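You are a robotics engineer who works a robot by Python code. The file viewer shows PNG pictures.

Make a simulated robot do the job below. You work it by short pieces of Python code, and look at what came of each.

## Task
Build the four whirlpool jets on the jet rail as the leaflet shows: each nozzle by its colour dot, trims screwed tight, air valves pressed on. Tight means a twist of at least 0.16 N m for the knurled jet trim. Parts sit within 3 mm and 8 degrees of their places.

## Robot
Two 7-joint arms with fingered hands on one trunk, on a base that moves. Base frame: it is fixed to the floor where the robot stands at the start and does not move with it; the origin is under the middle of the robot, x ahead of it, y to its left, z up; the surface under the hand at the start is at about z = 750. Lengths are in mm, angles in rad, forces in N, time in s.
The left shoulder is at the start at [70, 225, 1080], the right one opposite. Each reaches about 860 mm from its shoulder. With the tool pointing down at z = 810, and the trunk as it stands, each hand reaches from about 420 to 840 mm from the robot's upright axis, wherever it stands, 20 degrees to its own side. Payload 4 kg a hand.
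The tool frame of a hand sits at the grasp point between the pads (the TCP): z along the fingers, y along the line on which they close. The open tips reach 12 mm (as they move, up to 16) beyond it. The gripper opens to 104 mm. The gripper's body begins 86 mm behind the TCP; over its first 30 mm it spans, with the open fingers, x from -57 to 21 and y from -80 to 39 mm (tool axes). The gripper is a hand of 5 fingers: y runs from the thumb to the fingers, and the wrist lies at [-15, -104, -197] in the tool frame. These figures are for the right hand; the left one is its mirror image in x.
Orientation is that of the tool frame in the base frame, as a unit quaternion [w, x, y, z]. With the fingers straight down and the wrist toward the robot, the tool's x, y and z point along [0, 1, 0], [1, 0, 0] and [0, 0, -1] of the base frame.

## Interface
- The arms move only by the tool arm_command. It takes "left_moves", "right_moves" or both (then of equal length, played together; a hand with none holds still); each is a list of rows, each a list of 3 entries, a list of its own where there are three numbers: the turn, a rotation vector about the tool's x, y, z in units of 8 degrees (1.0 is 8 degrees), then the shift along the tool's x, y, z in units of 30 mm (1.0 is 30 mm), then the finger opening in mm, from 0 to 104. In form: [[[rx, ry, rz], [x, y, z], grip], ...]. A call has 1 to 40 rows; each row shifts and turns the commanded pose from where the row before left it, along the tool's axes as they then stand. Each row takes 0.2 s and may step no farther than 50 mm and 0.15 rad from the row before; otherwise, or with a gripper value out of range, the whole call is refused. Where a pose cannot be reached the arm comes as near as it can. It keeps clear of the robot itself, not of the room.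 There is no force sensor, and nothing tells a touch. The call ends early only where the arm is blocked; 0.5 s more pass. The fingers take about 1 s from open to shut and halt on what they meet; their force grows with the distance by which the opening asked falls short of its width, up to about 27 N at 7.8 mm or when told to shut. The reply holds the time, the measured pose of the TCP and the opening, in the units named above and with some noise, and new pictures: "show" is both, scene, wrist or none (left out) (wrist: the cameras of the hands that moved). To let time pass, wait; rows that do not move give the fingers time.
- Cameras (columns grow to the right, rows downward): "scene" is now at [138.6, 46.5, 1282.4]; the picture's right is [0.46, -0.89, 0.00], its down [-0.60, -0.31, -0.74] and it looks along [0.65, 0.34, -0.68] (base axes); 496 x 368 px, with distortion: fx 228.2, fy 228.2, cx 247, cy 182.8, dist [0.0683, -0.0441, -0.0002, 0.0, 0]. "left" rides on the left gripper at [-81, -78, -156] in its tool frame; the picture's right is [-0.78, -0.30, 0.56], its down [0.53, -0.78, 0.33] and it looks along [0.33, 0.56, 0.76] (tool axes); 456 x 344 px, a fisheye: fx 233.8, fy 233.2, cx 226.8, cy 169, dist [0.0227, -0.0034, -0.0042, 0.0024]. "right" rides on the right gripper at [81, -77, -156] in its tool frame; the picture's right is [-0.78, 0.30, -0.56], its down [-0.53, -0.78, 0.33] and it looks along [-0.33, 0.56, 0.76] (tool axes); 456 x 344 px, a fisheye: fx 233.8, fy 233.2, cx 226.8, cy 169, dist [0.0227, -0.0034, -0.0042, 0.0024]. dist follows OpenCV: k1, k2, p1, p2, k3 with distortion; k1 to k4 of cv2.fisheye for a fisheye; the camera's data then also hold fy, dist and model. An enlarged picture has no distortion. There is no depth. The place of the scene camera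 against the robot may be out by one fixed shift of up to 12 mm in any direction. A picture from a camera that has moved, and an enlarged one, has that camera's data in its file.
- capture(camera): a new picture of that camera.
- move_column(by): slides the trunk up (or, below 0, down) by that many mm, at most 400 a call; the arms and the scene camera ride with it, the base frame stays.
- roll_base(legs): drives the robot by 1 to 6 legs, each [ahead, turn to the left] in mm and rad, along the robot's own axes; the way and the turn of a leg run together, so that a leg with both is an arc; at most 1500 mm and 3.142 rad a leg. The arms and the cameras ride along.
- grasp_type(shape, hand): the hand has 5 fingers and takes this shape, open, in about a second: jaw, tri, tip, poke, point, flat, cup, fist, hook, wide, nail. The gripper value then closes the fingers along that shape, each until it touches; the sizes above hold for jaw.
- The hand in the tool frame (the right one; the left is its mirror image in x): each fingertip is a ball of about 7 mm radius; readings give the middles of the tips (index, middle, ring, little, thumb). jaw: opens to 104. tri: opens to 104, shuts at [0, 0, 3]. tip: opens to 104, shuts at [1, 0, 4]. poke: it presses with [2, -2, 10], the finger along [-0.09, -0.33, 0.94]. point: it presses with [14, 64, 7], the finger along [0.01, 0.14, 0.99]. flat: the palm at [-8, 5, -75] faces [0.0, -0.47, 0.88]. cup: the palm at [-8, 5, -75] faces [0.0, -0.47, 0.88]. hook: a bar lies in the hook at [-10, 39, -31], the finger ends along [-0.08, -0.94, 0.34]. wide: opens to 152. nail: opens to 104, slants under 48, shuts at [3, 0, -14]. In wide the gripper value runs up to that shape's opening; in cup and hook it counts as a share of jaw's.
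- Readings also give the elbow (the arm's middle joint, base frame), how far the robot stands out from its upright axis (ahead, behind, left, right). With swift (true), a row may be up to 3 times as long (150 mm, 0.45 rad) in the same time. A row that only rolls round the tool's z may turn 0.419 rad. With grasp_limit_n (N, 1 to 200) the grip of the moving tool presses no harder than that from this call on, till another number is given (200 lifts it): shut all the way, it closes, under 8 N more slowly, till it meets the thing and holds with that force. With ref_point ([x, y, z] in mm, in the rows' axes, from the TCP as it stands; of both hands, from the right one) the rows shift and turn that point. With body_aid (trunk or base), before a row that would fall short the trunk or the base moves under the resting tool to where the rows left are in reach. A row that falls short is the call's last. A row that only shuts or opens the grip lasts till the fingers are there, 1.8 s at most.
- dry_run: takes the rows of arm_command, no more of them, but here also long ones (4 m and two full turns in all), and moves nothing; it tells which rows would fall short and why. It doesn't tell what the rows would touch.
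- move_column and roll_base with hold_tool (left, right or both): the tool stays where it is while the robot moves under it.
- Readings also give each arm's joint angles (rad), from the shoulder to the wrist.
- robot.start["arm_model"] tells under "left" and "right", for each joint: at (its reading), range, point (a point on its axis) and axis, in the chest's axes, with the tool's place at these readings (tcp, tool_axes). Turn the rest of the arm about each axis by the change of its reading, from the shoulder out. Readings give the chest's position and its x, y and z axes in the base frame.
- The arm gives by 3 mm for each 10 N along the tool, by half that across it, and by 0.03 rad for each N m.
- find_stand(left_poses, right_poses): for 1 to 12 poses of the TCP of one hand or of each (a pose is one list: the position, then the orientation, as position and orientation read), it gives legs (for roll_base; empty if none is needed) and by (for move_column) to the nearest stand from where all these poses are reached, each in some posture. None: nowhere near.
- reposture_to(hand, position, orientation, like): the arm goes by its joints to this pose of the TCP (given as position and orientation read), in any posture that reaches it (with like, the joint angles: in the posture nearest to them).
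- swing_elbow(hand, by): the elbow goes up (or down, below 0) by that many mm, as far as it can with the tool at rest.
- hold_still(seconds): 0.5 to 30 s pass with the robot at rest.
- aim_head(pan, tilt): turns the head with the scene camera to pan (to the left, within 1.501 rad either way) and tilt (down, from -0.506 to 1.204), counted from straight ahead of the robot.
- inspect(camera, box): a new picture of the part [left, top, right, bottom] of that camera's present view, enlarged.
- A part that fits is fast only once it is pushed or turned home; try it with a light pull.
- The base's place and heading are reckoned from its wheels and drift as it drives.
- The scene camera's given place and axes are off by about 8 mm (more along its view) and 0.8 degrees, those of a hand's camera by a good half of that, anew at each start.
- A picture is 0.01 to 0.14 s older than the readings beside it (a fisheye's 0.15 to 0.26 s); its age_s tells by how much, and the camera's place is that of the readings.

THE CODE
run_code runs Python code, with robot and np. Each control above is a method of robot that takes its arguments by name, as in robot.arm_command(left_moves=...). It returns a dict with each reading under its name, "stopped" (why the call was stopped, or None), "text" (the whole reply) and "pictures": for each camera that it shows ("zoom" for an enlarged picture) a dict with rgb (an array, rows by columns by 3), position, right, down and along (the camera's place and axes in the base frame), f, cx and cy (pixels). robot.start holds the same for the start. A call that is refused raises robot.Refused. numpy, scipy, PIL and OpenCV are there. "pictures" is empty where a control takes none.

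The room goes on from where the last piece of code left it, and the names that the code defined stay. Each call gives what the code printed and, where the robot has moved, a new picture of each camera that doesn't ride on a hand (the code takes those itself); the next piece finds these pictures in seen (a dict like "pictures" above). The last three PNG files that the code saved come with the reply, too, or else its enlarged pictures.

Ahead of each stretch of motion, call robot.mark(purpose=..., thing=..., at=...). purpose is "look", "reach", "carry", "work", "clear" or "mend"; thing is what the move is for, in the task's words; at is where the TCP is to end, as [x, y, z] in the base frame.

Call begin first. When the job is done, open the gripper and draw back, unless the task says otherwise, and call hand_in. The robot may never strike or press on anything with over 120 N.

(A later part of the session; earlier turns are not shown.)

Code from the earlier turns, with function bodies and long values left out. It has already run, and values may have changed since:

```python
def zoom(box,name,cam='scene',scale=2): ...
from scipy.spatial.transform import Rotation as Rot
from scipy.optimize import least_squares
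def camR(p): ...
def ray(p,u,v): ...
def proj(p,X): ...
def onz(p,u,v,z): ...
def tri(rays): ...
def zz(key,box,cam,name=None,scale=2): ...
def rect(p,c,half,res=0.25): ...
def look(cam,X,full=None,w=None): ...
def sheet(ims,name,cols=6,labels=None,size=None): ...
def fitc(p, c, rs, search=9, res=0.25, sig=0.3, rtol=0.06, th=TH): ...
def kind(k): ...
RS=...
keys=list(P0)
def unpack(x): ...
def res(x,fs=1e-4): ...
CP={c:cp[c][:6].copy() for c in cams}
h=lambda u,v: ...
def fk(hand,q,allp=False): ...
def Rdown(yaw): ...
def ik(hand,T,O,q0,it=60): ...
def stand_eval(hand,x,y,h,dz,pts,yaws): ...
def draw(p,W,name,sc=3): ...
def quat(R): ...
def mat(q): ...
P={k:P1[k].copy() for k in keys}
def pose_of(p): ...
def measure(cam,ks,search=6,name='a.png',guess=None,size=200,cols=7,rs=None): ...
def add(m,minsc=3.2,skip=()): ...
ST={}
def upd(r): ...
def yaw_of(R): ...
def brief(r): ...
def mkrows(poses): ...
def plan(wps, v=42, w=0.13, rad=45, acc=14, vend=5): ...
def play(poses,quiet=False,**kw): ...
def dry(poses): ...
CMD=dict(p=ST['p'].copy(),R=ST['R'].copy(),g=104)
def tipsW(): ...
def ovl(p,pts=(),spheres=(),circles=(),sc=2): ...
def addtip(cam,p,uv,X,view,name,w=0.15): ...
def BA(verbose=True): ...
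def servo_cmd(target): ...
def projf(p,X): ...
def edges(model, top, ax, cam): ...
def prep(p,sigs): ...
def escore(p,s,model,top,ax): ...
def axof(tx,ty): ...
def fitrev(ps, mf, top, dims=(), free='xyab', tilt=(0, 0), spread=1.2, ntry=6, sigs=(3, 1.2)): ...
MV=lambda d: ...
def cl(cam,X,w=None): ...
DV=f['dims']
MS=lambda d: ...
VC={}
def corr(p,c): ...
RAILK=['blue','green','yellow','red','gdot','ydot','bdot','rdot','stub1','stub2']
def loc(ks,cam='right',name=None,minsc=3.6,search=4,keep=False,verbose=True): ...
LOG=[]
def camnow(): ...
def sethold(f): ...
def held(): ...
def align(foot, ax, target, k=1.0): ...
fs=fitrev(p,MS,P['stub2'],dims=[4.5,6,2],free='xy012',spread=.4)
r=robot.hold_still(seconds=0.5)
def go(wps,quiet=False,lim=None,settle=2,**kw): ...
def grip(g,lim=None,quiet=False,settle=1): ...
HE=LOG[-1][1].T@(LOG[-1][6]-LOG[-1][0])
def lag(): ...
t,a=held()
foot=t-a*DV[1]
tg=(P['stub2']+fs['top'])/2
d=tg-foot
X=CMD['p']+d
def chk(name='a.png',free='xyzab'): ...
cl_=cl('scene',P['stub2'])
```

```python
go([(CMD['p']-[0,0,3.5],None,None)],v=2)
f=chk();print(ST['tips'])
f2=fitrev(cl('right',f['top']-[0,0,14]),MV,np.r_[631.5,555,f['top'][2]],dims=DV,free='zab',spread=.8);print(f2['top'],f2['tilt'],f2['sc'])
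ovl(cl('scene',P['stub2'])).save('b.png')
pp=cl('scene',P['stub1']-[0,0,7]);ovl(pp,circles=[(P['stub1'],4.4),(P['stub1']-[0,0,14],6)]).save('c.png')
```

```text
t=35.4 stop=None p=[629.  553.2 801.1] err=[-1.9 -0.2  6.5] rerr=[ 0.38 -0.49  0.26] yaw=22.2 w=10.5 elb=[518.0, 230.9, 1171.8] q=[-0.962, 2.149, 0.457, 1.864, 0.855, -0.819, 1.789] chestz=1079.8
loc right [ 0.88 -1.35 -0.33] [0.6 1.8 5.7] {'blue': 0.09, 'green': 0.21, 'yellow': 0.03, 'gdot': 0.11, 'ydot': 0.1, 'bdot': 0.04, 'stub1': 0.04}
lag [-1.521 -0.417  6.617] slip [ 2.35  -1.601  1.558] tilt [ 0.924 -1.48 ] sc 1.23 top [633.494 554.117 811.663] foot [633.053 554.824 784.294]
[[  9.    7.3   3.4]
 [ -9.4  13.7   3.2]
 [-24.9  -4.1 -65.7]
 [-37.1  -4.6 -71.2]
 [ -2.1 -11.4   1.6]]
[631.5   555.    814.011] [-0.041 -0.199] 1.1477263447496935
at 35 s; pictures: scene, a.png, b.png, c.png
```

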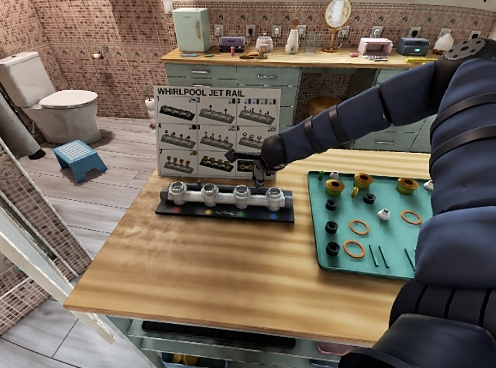

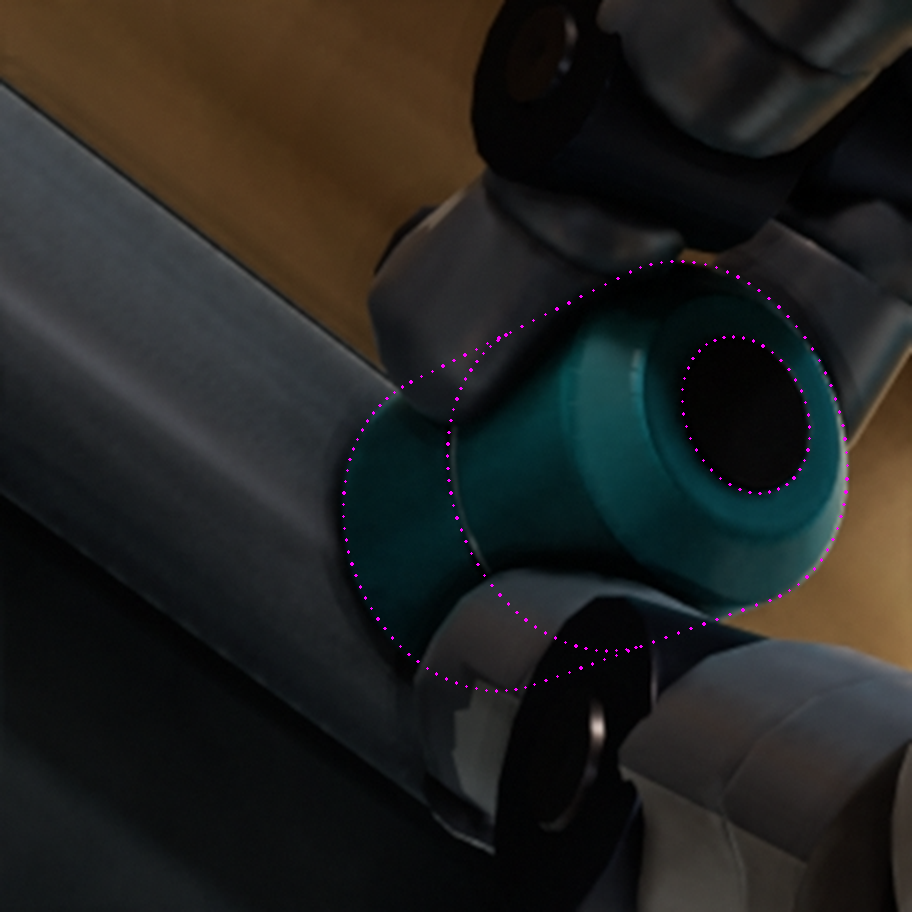

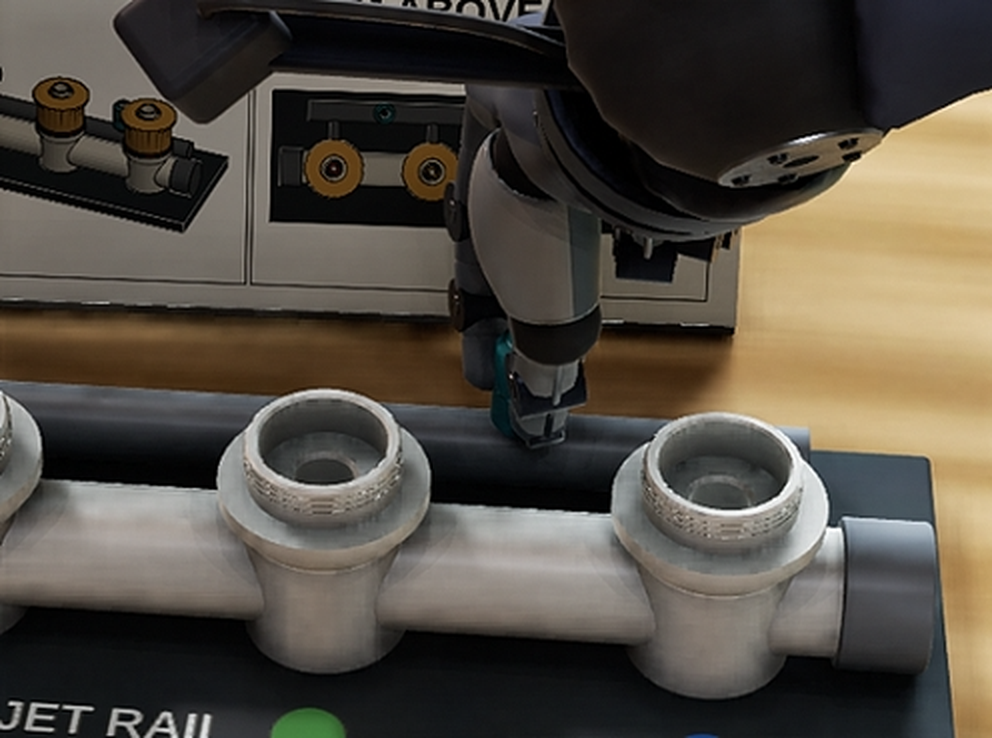

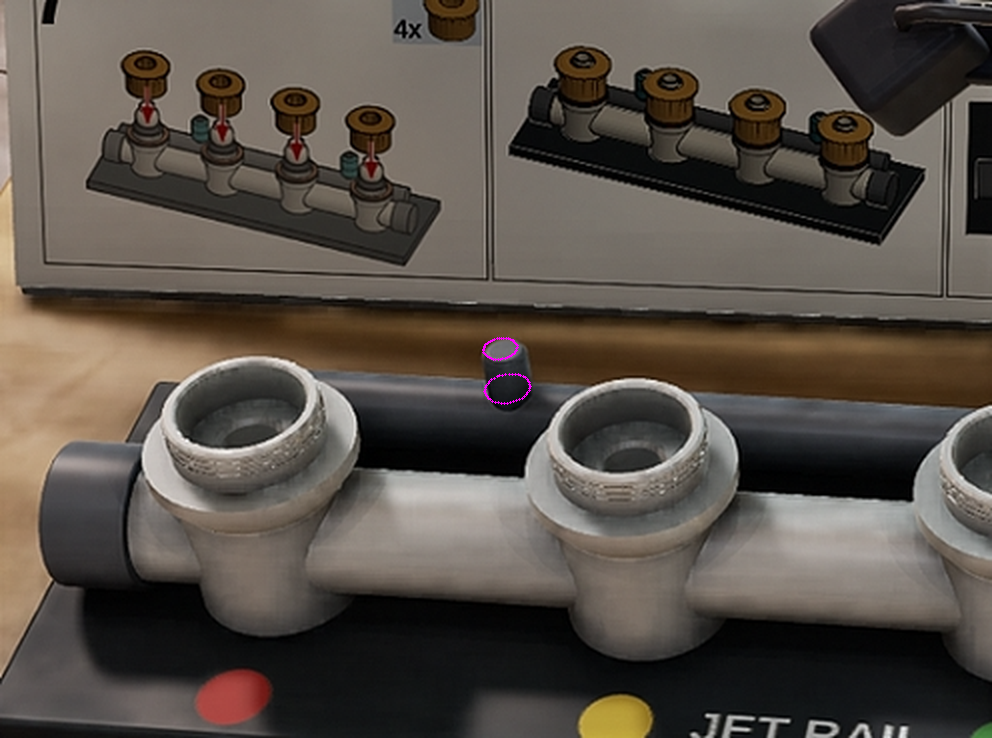

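```python
def vz(xy,z0,name=None):
    loc(RAILK,verbose=False);t=np.r_[xy,z0];f2=fitrev(cl('right',t-[0,0,14]),MV,t,dims=DV,free='z',spread=2)
    C,s,sc,_=fitc(cl('right',f2['top']),f2['top'],RS['valve'],search=3)
    o=ST['co'];d=C-o;k=((np.array(xy)-o[:2])@d[:2])/(d[:2]@d[:2]);Q=o+k*d
    print('lag',lag(),'valve top z',round(f2['top'][2],2),'disc',Q,round(sc,1))
    if name: f2['ims'][0].save(name)
vz([631.5,555],814)
go([(CMD['p']-[0,0,2],None,None)],v=2);vz([631.5,555],814)
go([(CMD['p']+[0,0,12],None,None)],v=4);vz([631.5,555],814,'a.png')
```

```text
lag [-1.512 -0.414  6.618] valve top z 813.99 disc [631.46  554.89  813.955] 3.2
t=36.3 stop=None p=[629.2 553.2 800.9] err=[-1.7 -0.2  8.3] rerr=[ 0.38 -0.49  0.1 ] yaw=22.0 w=10.6 elb=[518.0, 230.9, 1171.8] q=[-0.965, 2.15, 0.459, 1.862, 0.855, -0.819, 1.791] chestz=1081.1
lag [-1.643 -0.192  8.375] valve top z 813.88 disc [631.445 554.85  813.824] 3.1
t=38.0 stop=None p=[631.2 547.7 804.2] err=[ 0.3 -5.7 -0.4] rerr=[-0.31  0.12  0.02] yaw=22.0 w=8.4 elb=[513.8, 231.9, 1177.2] q=[-0.944, 2.145, 0.449, 1.869, 0.885, -0.827, 1.765] chestz=1080.8
lag [ 0.798 -2.097 -1.663] valve top z 814.28 disc [631.381 554.668 814.053] 2.3
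at 38 s; pictures: scene, a.png
```

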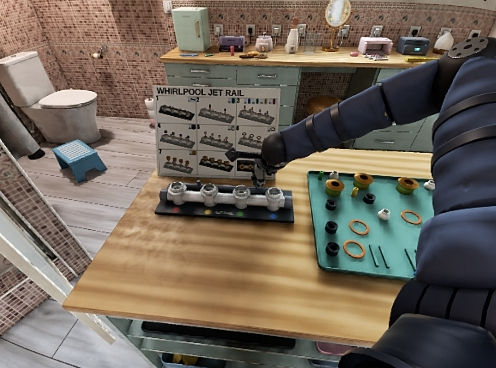

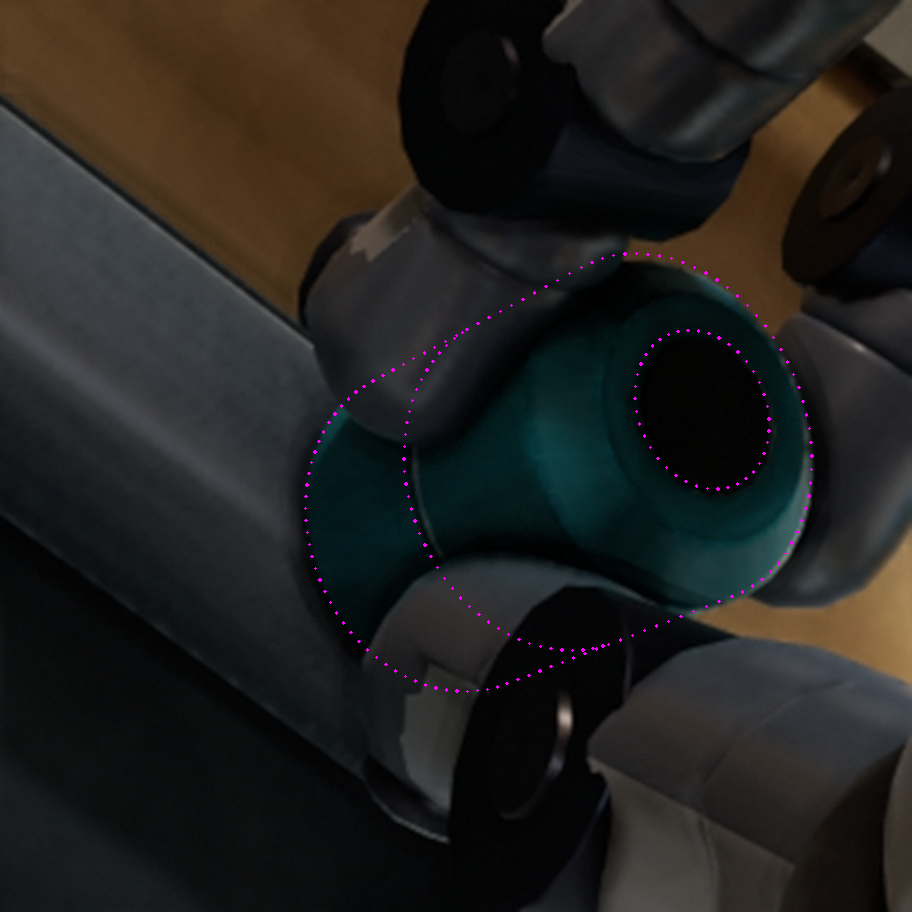

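```python
robot.mark(purpose='clear',thing='air valve',at=[631,553,870])
play([(CMD['p']-[0,0,1],CMD['R'],24),(CMD['p']-[0,0,1],CMD['R'],36)],quiet=True)
P['valveA']=np.array([631.45,554.9,813.95])
robot.mark(purpose='reach',thing='second air valve',at=(P['valve2']-[0,0,9]).tolist())
ps=plan([([631,553,880],20,38),([600,200,880],12,38),(np.r_[P['valve2'][:2],860],8,38),(np.r_[P['valve2'][:2],808],8,36)]);print(len(ps),dry(ps))
play(ps+[ps[-1]]*2)
TRAYK=[k for k in keys if kind(k) in('noz','ball','trim','seat','gas','valve') and k!='valve1']
mr=loc(TRAYK,name='a.png',keep=True);print(lag(),mr['valve2']['dC'])
p=cl('right',P['valve2']-[0,0,14],w=70);ovl(p).save('b.png')
ovl(cl('scene',P['valveA']-[0,0,14])).save('c.png')
```

```text
21 every row is in reach
right fingertips at the last pose, as now bent (base frame): [[586.0, -58.0, 804.0], [589.0, -75.0, 804.0], [559.0, -96.0, 864.0], [560.0, -107.0, 870.0], [537.0, -74.0, 804.0]]
t=44.8 stop=None p=[563.2 -69.5 808.8] err=[ 0.4 -0.9  0.8] rerr=[ 0.09 -0.08 -0.13] yaw=7.9 w=35.5 elb=[207.8, 15.6, 864.5] q=[-0.724, 0.435, 1.731, 1.684, 1.072, -1.506, -0.445] chestz=1082.0
loc right [ 1.58 -0.55 -0.27] [0.1 1.6 1.7] {'gas1': 0.16, 'trim3': 0.04, 'ball2': 0.11, 'ball3': 0.06, 'gas3': 0.11, 'gas4': 0.14, 'nred': 0.07, 'ball4': 0.07, 'valve2': 0.1}
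[ 2.229 -1.391 -0.016] [-1.787  1.427  0.   ]
at 45 s; pictures: scene, a.png, b.png, c.png
```

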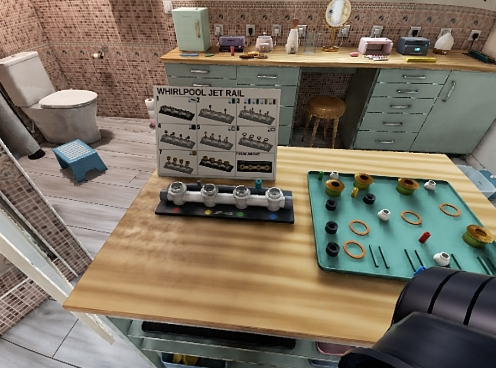

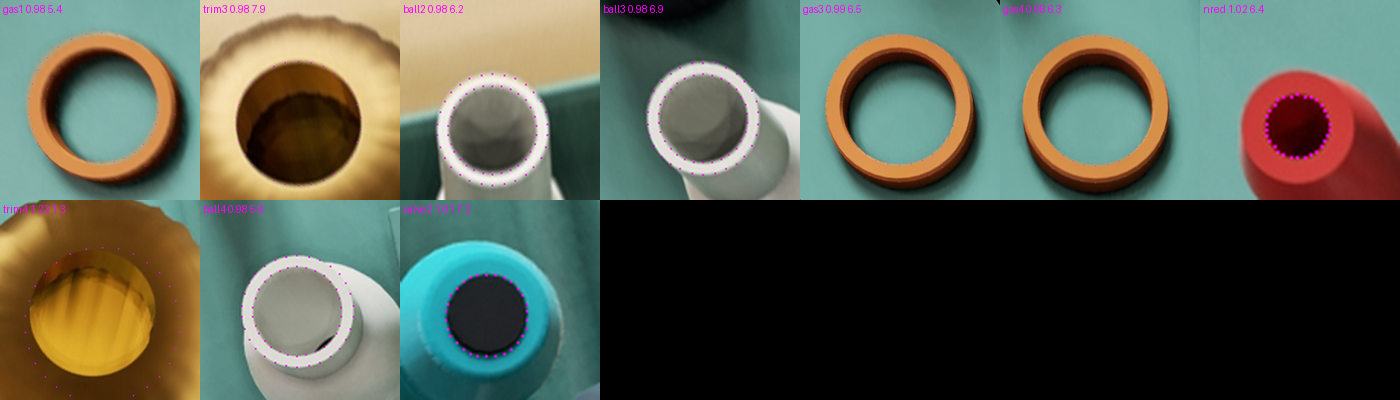

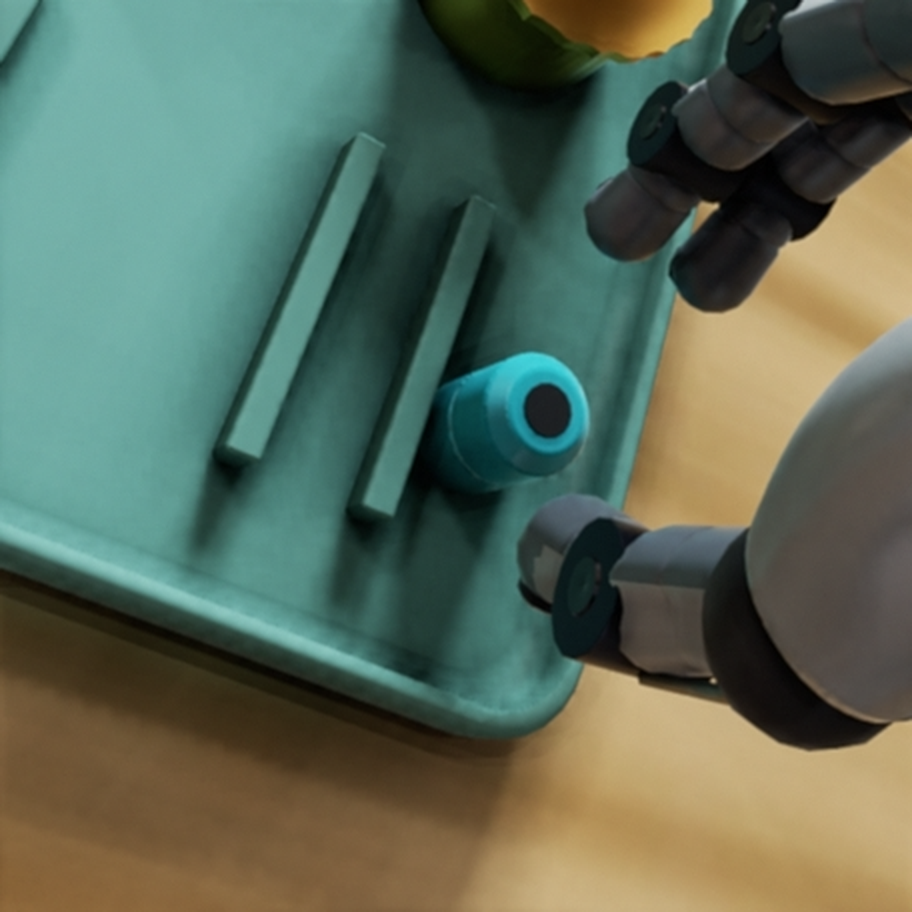

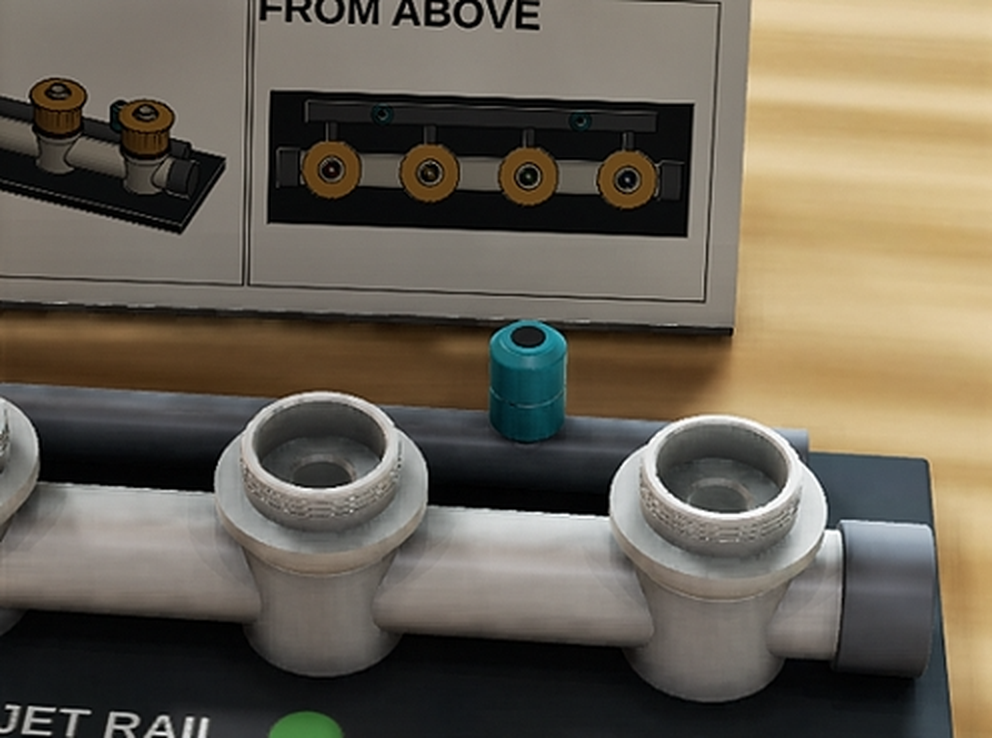

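```python
VC.clear();BA()
mr=loc(TRAYK,name=None);print(lag())
TC=dict(t=np.array([81.,-77.7,-155.6]))
def toolpose():
    # true tool pose in the map, from the located camera
    Rtc=np.array([[-0.777,-0.534,-0.334],[0.296,-0.777,0.555],[-0.556,0.332,0.762]]);U,_,Vt=np.linalg.svd(Rtc);Rtc=U@Vt
    Rn=ST['cR']@Rot.from_rotvec(CP['right'][3:]).as_matrix().T;on=ST['co']-Rn@CP['right'][:3];Rt=Rn@Rtc.T
    return on-Rt@TC['t'],Rt
tp,tR=toolpose();print(tp,CMD['p'],np.degrees(Rot.from_matrix(tR@CMD['R'].T).as_rotvec()))
def grasp_target(C,below,off=(1.2,0.5)):
    tp,tR=toolpose();return CMD['p']+(np.array(C)-[0,0,below]-tR@[off[0],off[1],0]-tp)
C=measure('right',['valve2'],search=3,name=None)['valve2']['C'];X=grasp_target(C,8.5);print(X)
go([(X+[0,0,12],None,33),(X,None,30)],v=16,rad=6,settle=0,quiet=True)
grip(0,lim=18);print(ST['tips'])
loc(TRAYK);p=cl('right',C-[0,0,13]);f=fitrev(p,MV,C,dims=DV);print(f['top']-C,f['tilt'],f['sc']);sethold(f);f['ims'][0].save('a.png')
tp,tR=toolpose();print('in tool',tR.T@(f['top']-tp))
```

```text
cost 55.772055853070675 rms 0.2635863938729313 epoch [ 5.109  3.13  -0.005]
scene0 [ 3.548  7.96  14.031] [ 0.632 -0.604 -0.503] sd [1.132 0.883 1.052]
scene [ 3.304  8.865 12.025] [ 0.627 -0.614 -0.51 ] sd [0.889 0.85  1.102]
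left [ 0.793  3.786 -1.211] [-0.145 -0.019  0.035] sd [1.074 0.875 1.134]
right [-5.607 -3.21  -6.643] [-0.192  0.257 -0.031] sd [0.452 0.464 0.999]
{'ball': 783.29, 'body': 824.47, 'dot': 764.87, 'gas': 758.32, 'noz': 789.27, 'seat': 775.32, 'stub': 798.72, 'trim': 790.49, 'valve': 782.44} sd z 0.93 sd xy [0.745 0.642] pitch 96.26743189283302
view 1 [ 0.006  0.028 -0.003] [ 0.648 -1.255 -1.019] 34
view 2 [-0.558  0.129 -0.248] [-1.893 -0.38  -0.496] 22
view 3 [-0.088  0.003 -0.041] [-0.811  0.339 -6.435] 10
view 6 [-0.585  0.3    0.635] [0.153 0.561 0.533] 12
view 9 [0.518 0.015 0.07 ] [-1.243  1.417  1.093] 7
view 21 [ 0.972 -0.159 -0.364] [0.283 1.775 1.404] 9
bad [(2, 'idx', 1.23), (2, 'mid', 1.18), (2, 'thumb', 1.29), (1, 'thumb', 1.98), (1, 'idx', 0.46), (1, 'mid', 0.44), (6, 'mid', 1.21)]
loc right [ 0.99 -0.18 -0.4 ] [0.2 1.8 1.4] {'gas1': 0.16, 'trim3': 0.03, 'ball2': 0.06, 'ball3': 0.08, 'gas3': 0.09, 'gas4': 0.1, 'nred': 0.06, 'ball4': 0.03, 'valve2': 0.04}
[ 1.908 -1.397 -0.507]
[563.33  -69.725 808.461] [562.816 -68.576 808.   ] [ 0.09  -0.222  0.026]
[561.48  -68.736 773.474]
t=47.8 stop=None p=[561.6 -68.7 774.9] err=[0.1 0.  1.4] rerr=[ 0.27 -0.39  0.03] yaw=8.0 w=8.8 elb=[201.1, 28.8, 852.7] q=[-0.689, 0.389, 1.684, 1.658, 1.049, -1.442, -0.494] chestz=1082.0
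[[ 10.1  11.4   3.7]
 [ -8.8  11.2   4. ]
 [-24.4  -7.8 -61.2]
 [-36.   -8.1 -65.9]
 [  0.1 -13.7   2.2]]
loc right [ 0.86 -0.18  0.65] [-1.3 -0.2 -0.2] {'gas1': 0.08, 'ball2': 0.13, 'gas3': 0.04, 'gas4': 0.22, 'nred': 0.06, 'ball4': 0.11, 'valve2': 0.32}
[-0.197 -0.075  0.   ] [0.019 1.178] 1.616548933487982
in tool [ 0.679  0.696 -7.072]
at 48 s; pictures: scene, a.png
```

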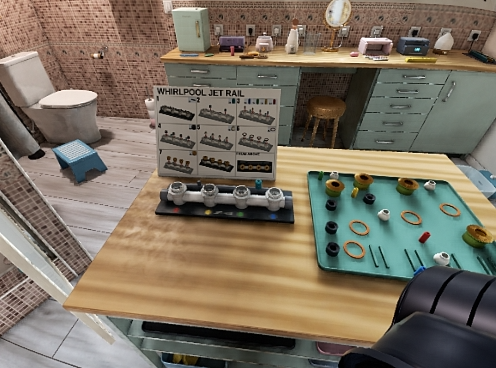

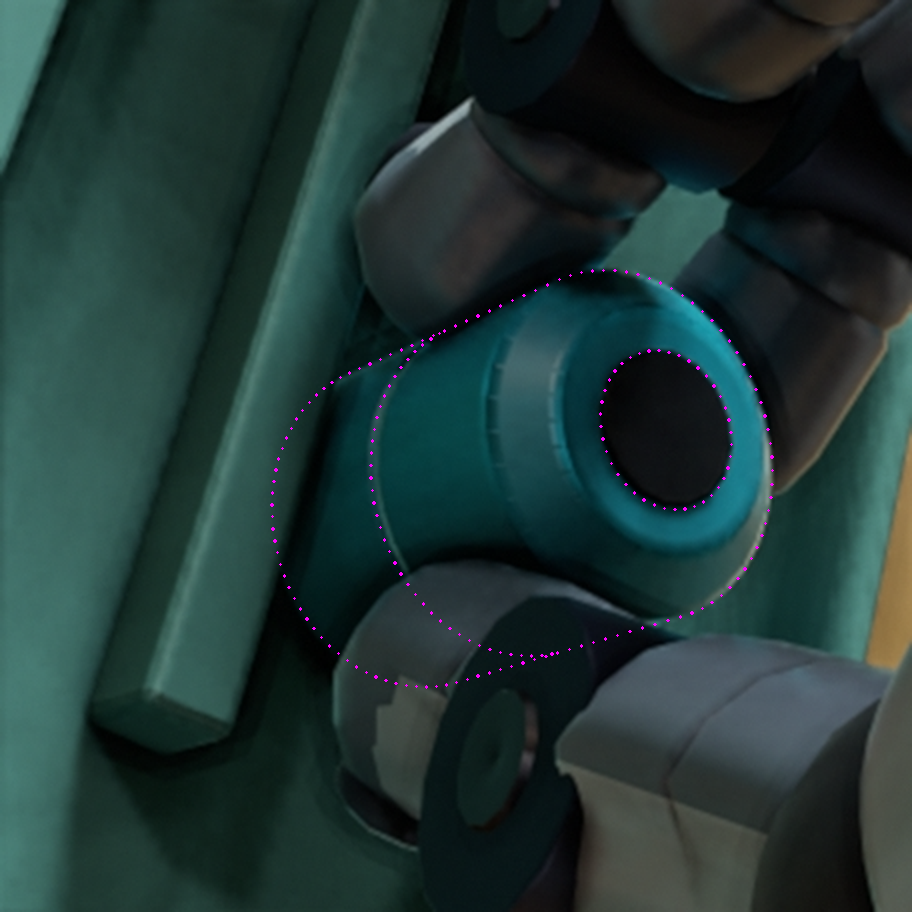

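```python
robot.mark(purpose='carry',thing='second air valve',at=(P['stub1']+[0,0,5]).tolist())
tg=np.r_[P['stub1'][:2]+[0.5,-1],843]
ps=plan([(CMD['p']+[0,0,80],None,None),([570,300,885],15,None),(tg+[0,-20,45],25,None),(tg,25,None)]);print(len(ps),dry(ps)[:60])
play(ps+[ps[-1]]*2)
mr=loc(RAILK,name='b.png',keep=True);print(lag())
t,a=held();p=cl('right',t-[0,0,14]);f=fitrev(p,MV,t,dims=DV,tilt=a[:2]);print(t,f['top'],f['tilt'],f['sc']);f['ims'][0].save('a.png')
f3=fitrev(p,MV,f['top'],dims=DV,tilt=f['ax'][:2],free='xyzab',spread=.5);print(f3['top'],f3['tilt'],f3['sc'])
p=cl('right',P['stub1']-[0,0,5]);fs=fitrev(p,MS,P['stub1'],dims=[4.5,6,2],free='xy012',spread=.4);print(fs['top'],fs['dims'],P['stub1'],mr['stub1']['C']);fs['ims'][0].save('c.png')
```

```text
25 every row is in reach
right fingertips at the last pose, as 
t=54.6 stop=None p=[587.5 738.2 842.4] err=[ 1.4 -2.5 -0.6] rerr=[ 0.04 -0.16 -0.09] yaw=24.9 w=10.2 elb=[468.3, 388.2, 935.8] q=[1.014, 0.494, -0.75, 1.41, 0.396, -1.609, 0.969] chestz=1081.7
loc right [-2.51 -0.98 -0.76] [0.2 2.7 1.8] {'green': 0.22, 'yellow': 0.48, 'red': 0.14, 'ydot': 0.12, 'rdot': 0.07}
[ 0.341  0.416 -1.175]
[585.456 740.396 850.411] [585.746 740.058 850.411] [0.96 0.16] 1.366075986859666
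[586.098 739.901 849.933] [1.156 0.091] 1.3731869425864531
[585.729 741.738 798.715] [4.649 5.907 2.02 ] [585.553 741.682 798.715] [587.042 740.217 798.715]
at 55 s; pictures: scene, b.png, a.png, c.png
```

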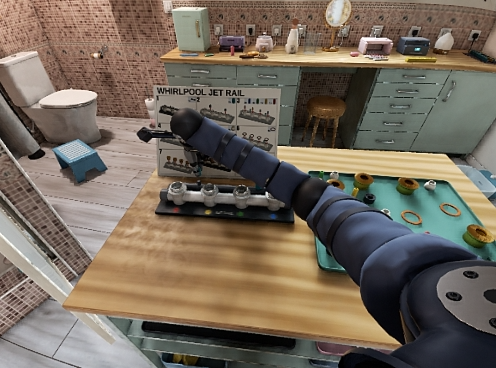

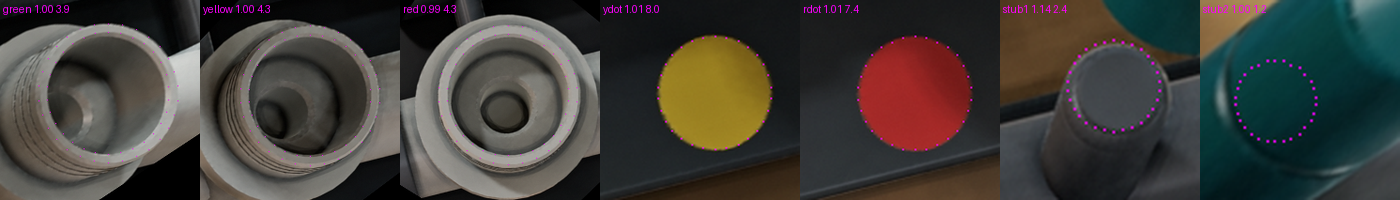

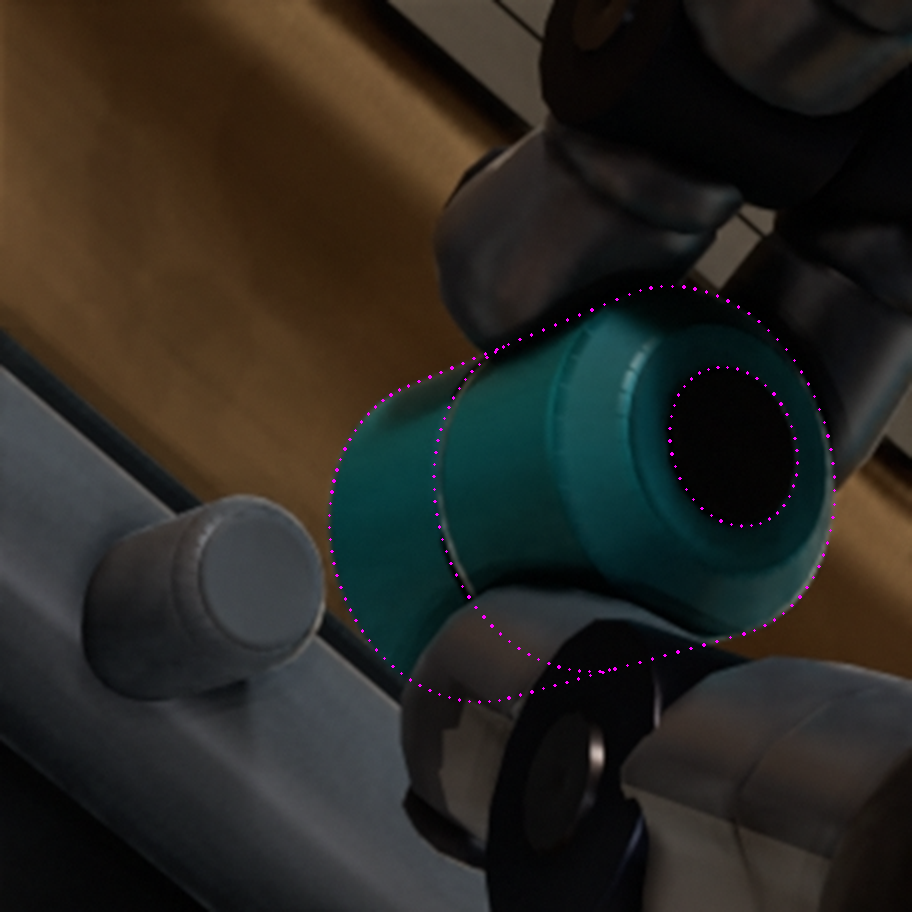

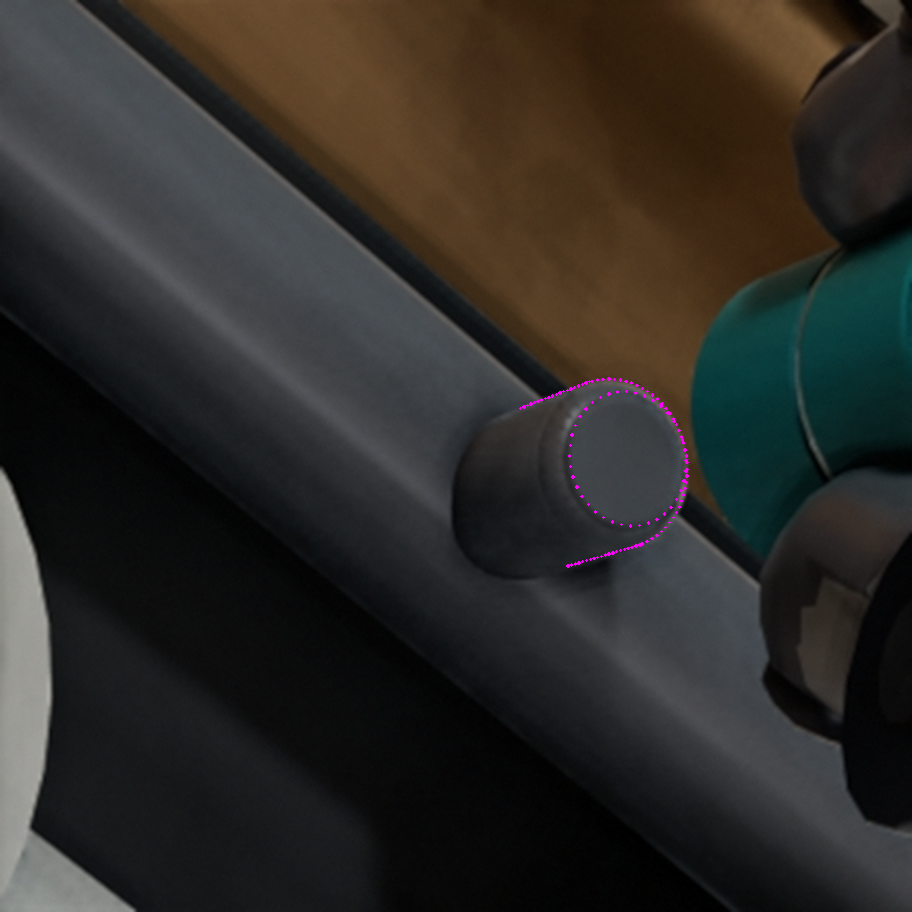

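```python
sethold(f);t,a=held();foot=t-a*DV[1];tg=(P['stub1']+fs['top'])/2
X,O=align(foot,a,tg);print(X-CMD['p'])
robot.mark(purpose='work',thing='second air valve: press on its stub',at=(X-[0,0,13]).tolist())
ps=plan([(X+[0,0,10],O,None),(X+[0,0,3],O,None)],v=10,rad=4)+[(X-[0,0,d],O,0) for d in(0,3,6,9,12,15,18,20,20,20)]
play(ps);print(ST['tips'])
vz(tg[:2],814,'a.png')
```

```text
[  0.019   1.673 -24.307]
t=57.4 stop=None p=[587.  739.2 803.9] err=[ 0.9 -3.2  5.2] rerr=[ 0.25 -0.11 -0.25] yaw=24.8 w=10.8 elb=[460.9, 384.3, 919.4] q=[0.949, 0.485, -0.768, 1.388, 0.342, -1.525, 1.0] chestz=1080.9
[[  9.2  11.2   3.6]
 [ -9.1  12.5   3.7]
 [-25.8  -3.4 -65.7]
 [-37.   -5.2 -70.7]
 [  0.1 -13.7   2.2]]
lag [ 0.596 -0.199  5.338] valve top z 814.27 disc [585.926 742.429 813.728] 2.0
at 57 s; pictures: scene, a.png
```

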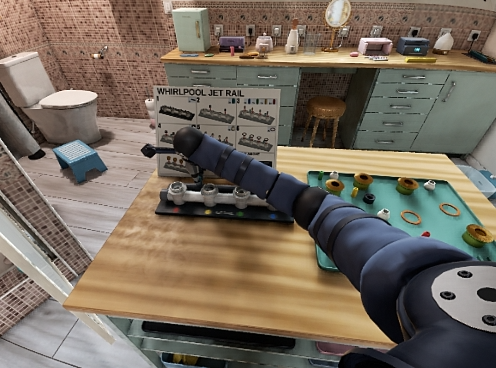

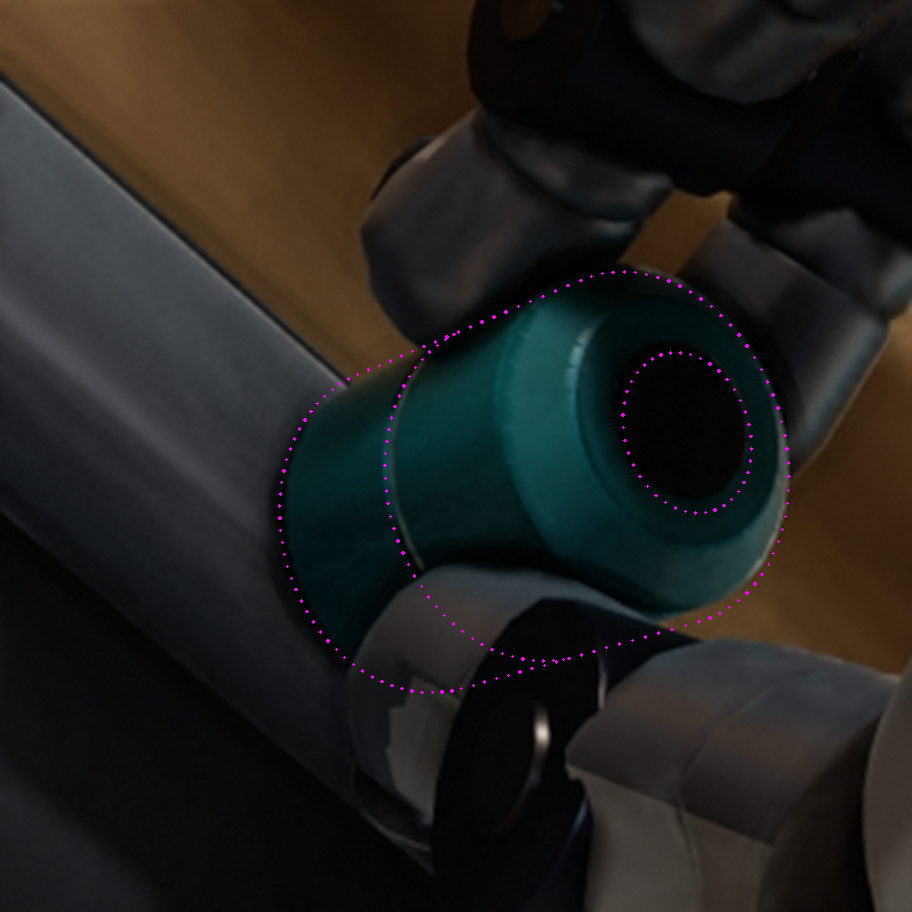

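```python
go([(CMD['p']-[0,0,2.5],None,None)],v=2,quiet=True);vz(tg[:2],814)
go([(CMD['p']+[0,0,12],None,None)],v=4);vz(tg[:2],814)
pr_=cl('right',P['red']-[0,0,10],w=42);py_=cl('right',P['yellow']-[0,0,10],w=42)
ovl(pr_,circles=[(P['red'],16.3),(P['red'],18.6)]).save('a.png');ovl(py_,circles=[(P['yellow'],16.3),(P['yellow'],18.6)]).save('b.png')
pg_=cl('scene',P['green']-[0,0,10]);ovl(pg_,circles=[(P['green'],16.3),(P['green']-[0,0,14],16.3),(P['green']-[0,0,14],9),(P['green']-[0,0,17],25.5)]).save('c.png')
```

```text
lag [ 0.298 -0.419  6.732] valve top z 813.21 disc [585.109 740.429 814.985] 1.8
t=59.7 stop=None p=[587.3 740.1 804.8] err=[ 1.2 -2.3 -3.4] rerr=[-0.14  0.13 -0.09] yaw=24.9 w=9.0 elb=[459.5, 382.2, 920.5] q=[0.953, 0.485, -0.764, 1.393, 0.349, -1.539, 0.993] chestz=1080.6
lag [ 1.728  0.649 -3.229] valve top z 813.46 disc [585.727 741.918 813.123] 2.5
at 60 s; pictures: scene, a.png, b.png, c.png
```

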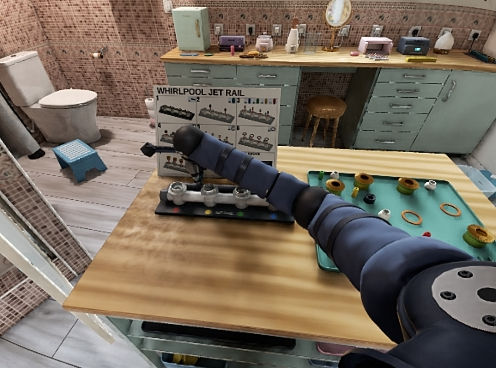

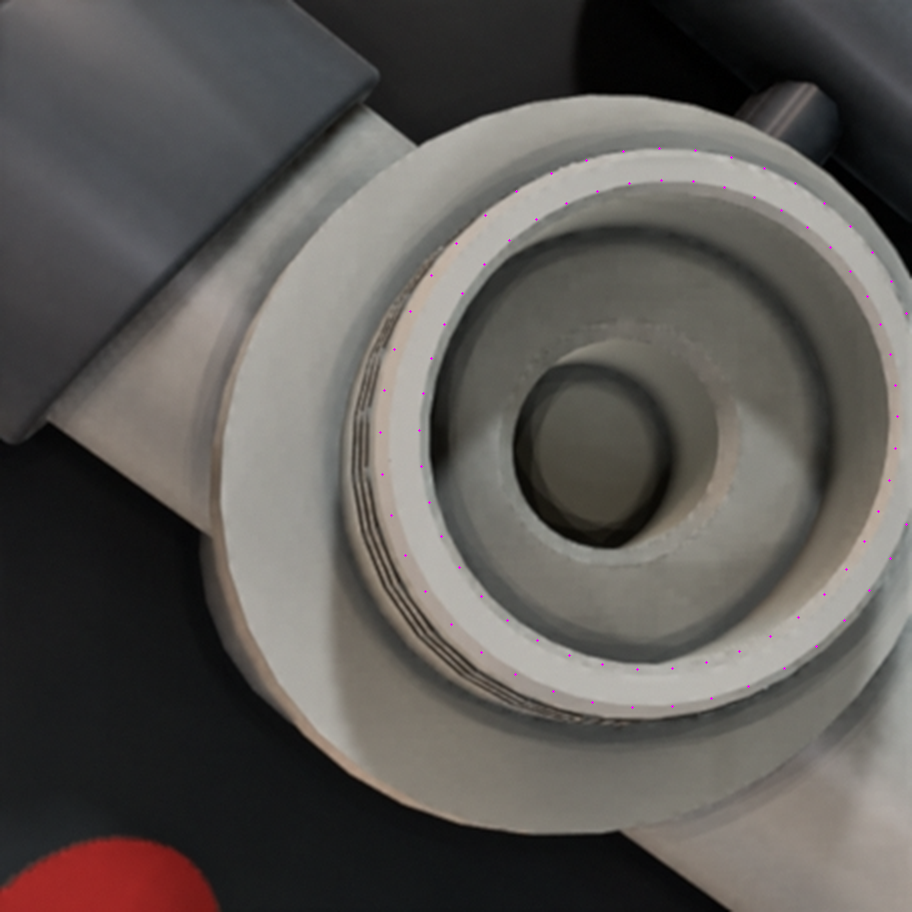

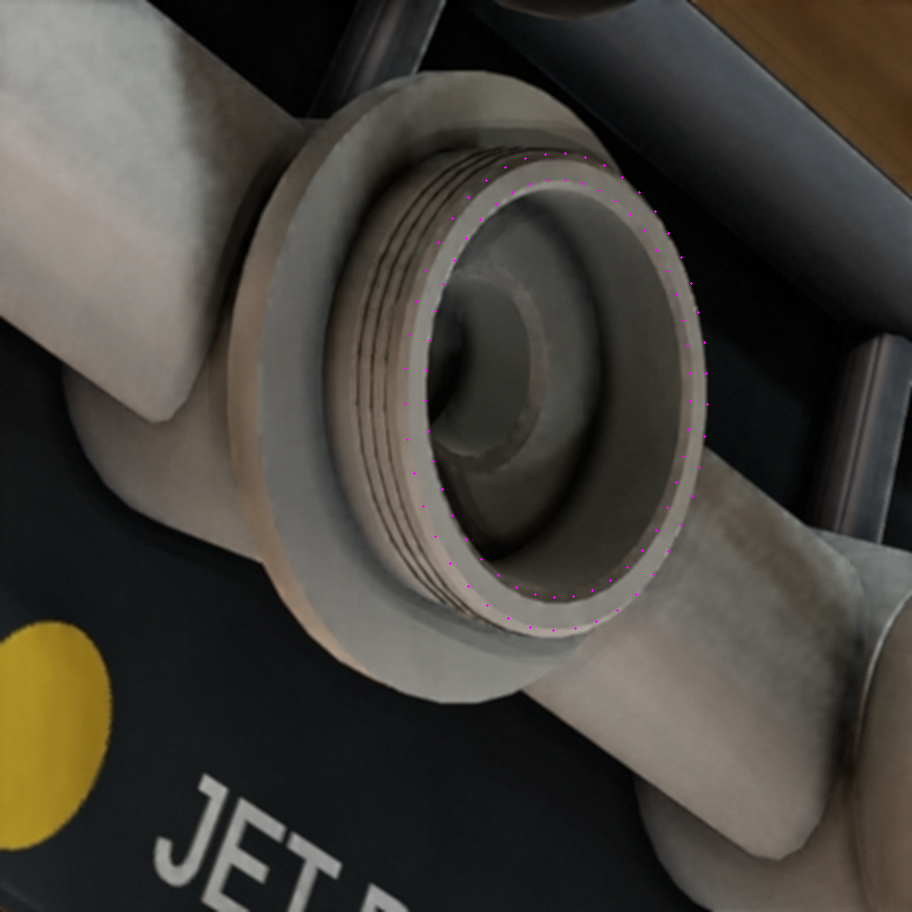

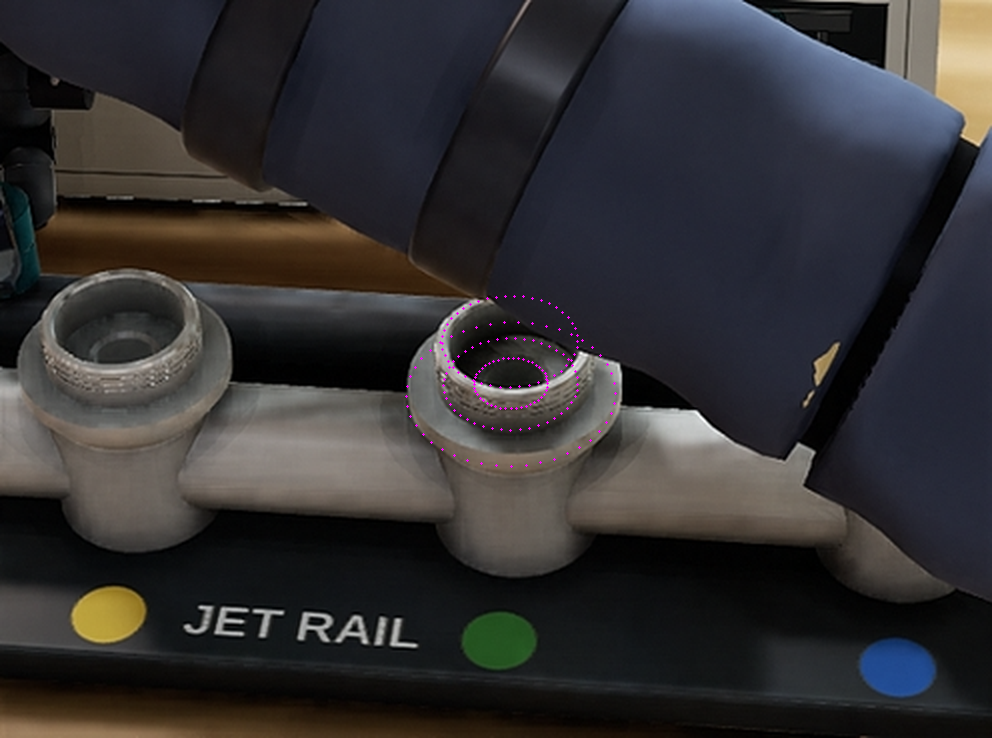

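```python
P['valveB']=np.r_[tg[:2],813.3]
Cr=fitc(pr_,P['red'],RS['body'],search=2)[0];Cy=fitc(py_,P['yellow'],RS['body'],search=2)[0];print(Cr-P['red'],Cy-P['yellow'])
def ringfit(picks,x0=(10,-15)):
    def f(x): return [np.linalg.norm((onz(p,u/2-.25,v/2-.25,C[2]+x[1])-C)[:2])-x[0] for p,C,uv in picks for u,v in uv]
    s=least_squares(f,x0);return s.x,np.round(s.fun,1)
for n,a,b in[('floor',[(620,233),(826,430),(780,570),(660,655),(470,300)],[(604,350),(560,225),(540,525)]),
 ('chamfer',[(630,322),(740,430),(620,565),(500,445)],[(548,370),(480,265),(465,472)]),
 ('socket',[(620,338),(718,440),(605,548),(514,450)],[(532,370),(460,455)]),
 ('bottom',[(585,365),(672,455),(640,530)],[(464,350)]),
 ('flange',[(222,470),(600,95),(570,833)],[(262,400),(450,70),(450,702)]),
 ('neckbase',[(343,470)],[(327,380)]),('bore',[(432,440),(888,410),(680,183),(640,662)],[(428,370),(683,380),(555,189),(560,603)])]:
    print(n,ringfit([(pr_,Cr,a),(py_,Cy,b)]))
MN=lambda d:[('c',2.8,0,'all'),('c',d[0],-d[1],'near'),('l',d[0],-d[2],-d[1]),('c',d[0],-d[2],'far')]
pn=mr_n=None
for key in[('left','nred'),('scene','nred')]:
    pass
ovl(cl('scene',P['nyellow']-[0,0,15])).save('a.png')
```

```text
[-0.03   0.215  0.   ] [-0.374 -0.348  0.   ]
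floor (array([ 15.041, -10.524]), array([-0.5,  0.2,  0.4,  0.6, -0.5,  0.1,  0.6, -0.9]))
chamfer (array([  8.621, -11.683]), array([-0.4,  0.3,  0.4, -0.3, -0.1,  0.2, -0.1]))
socket (array([  7.384, -12.657]), array([-0.2,  0.2,  0.4, -0.2, -0.1, -0.1]))
bottom (array([  7.462, -23.378]), array([-0.5,  0.2,  0.4, -0. ]))
flange (array([ 25.861, -11.62 ]), array([-0.2, -0.3,  0.4, -0.2,  0.7, -0.3]))
neckbase (array([ 18.397, -11.776]), array([-0.,  0.]))
bore (array([15.872, -0.302]), array([-0.5,  0. ,  0.2,  0.1, -0. , -0.2,  0.1,  0.4]))
at 60 s; pictures: a.png
```

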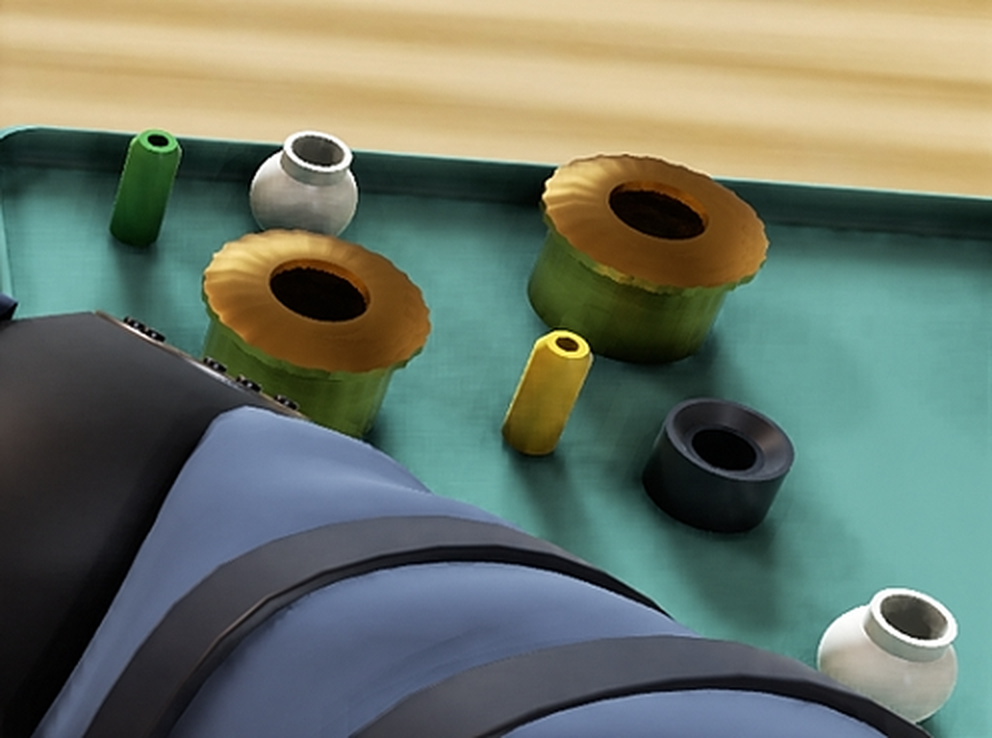

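```python
robot.mark(purpose='clear',thing='second air valve',at=[586,742,875])
play([(CMD['p']-[0,0,2],CMD['R'],24),(CMD['p']-[0,0,2],CMD['R'],34)],quiet=True)
TRAYK.remove('valve2');RAILK=RAILK[:8]
def reach(k,yaw,w,hover,via=(),zt=880,name='a.png',what=None):
    X=P[k];robot.mark(purpose='reach',thing=what or k,at=X.round().tolist())
    p0=CMD['p'];y0=yaw_of(CMD['R']);d=X[:2]-p0[:2];Ld=np.linalg.norm(d);d=d/Ld
    wps=[(np.r_[p0[:2],zt],None,None)]+list(via)+[(np.r_[X[:2],min(zt,max(hover+45,850))],yaw,w),(np.r_[X[:2],hover],yaw,w)]
    ps=plan(wps);t=dry(ps)
    if not t.startswith('every row'): print(t);raise RuntimeError('reach')
    play(ps+[ps[-1]]*2)
    m=loc(TRAYK,name=name,keep=True);print('lag',lag());return m
mr=reach('nblue',20,30,806,via=[([540,420,880],25,30)],what='blue nozzle')
C=measure('right',['nblue'],search=3,name=None)['nblue']['C']
p=cl('right',C-[0,0,17]);f=fitrev(p,MN,C,dims=[7,33.5,3],free='xy012',spread=.6);print(f['top']-C,f['dims'],f['sc']);DN=f['dims'];f['ims'][0].save('b.png')
ovl(cl('scene',P['valveB']-[0,0,14])).save('c.png')
```

```text
right hand would fall short: row 14, 18 (row 14: joint 4 at its end (1 is at the shoulder); short by 32.0 mm and 0.017 rad; another posture of the arm reaches the last pose; with body_aid the robot looks for a place from which the rows are in reach)
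right fingertips at the last pose, as now bent (base frame): [[510.0, 144.0, 802.0], [516.0, 127.0, 802.0], [492.0, 102.0, 862.0], [495.0, 91.0, 868.0], [467.0, 119.0, 803.0]]
Traceback (most recent call last):
  File "code42", line 13, in <module>
    mr=reach('nblue',20,30,806,via=[([540,420,880],25,30)],what='blue nozzle')
  File "code42", line 10, in reach
    if not t.startswith('every row'): print(t);raise RuntimeError('reach')
                                               ^^^^^^^^^^^^^^^^^^^^^^^^^^^
RuntimeError: reach
at 61 s; pictures: scene
```

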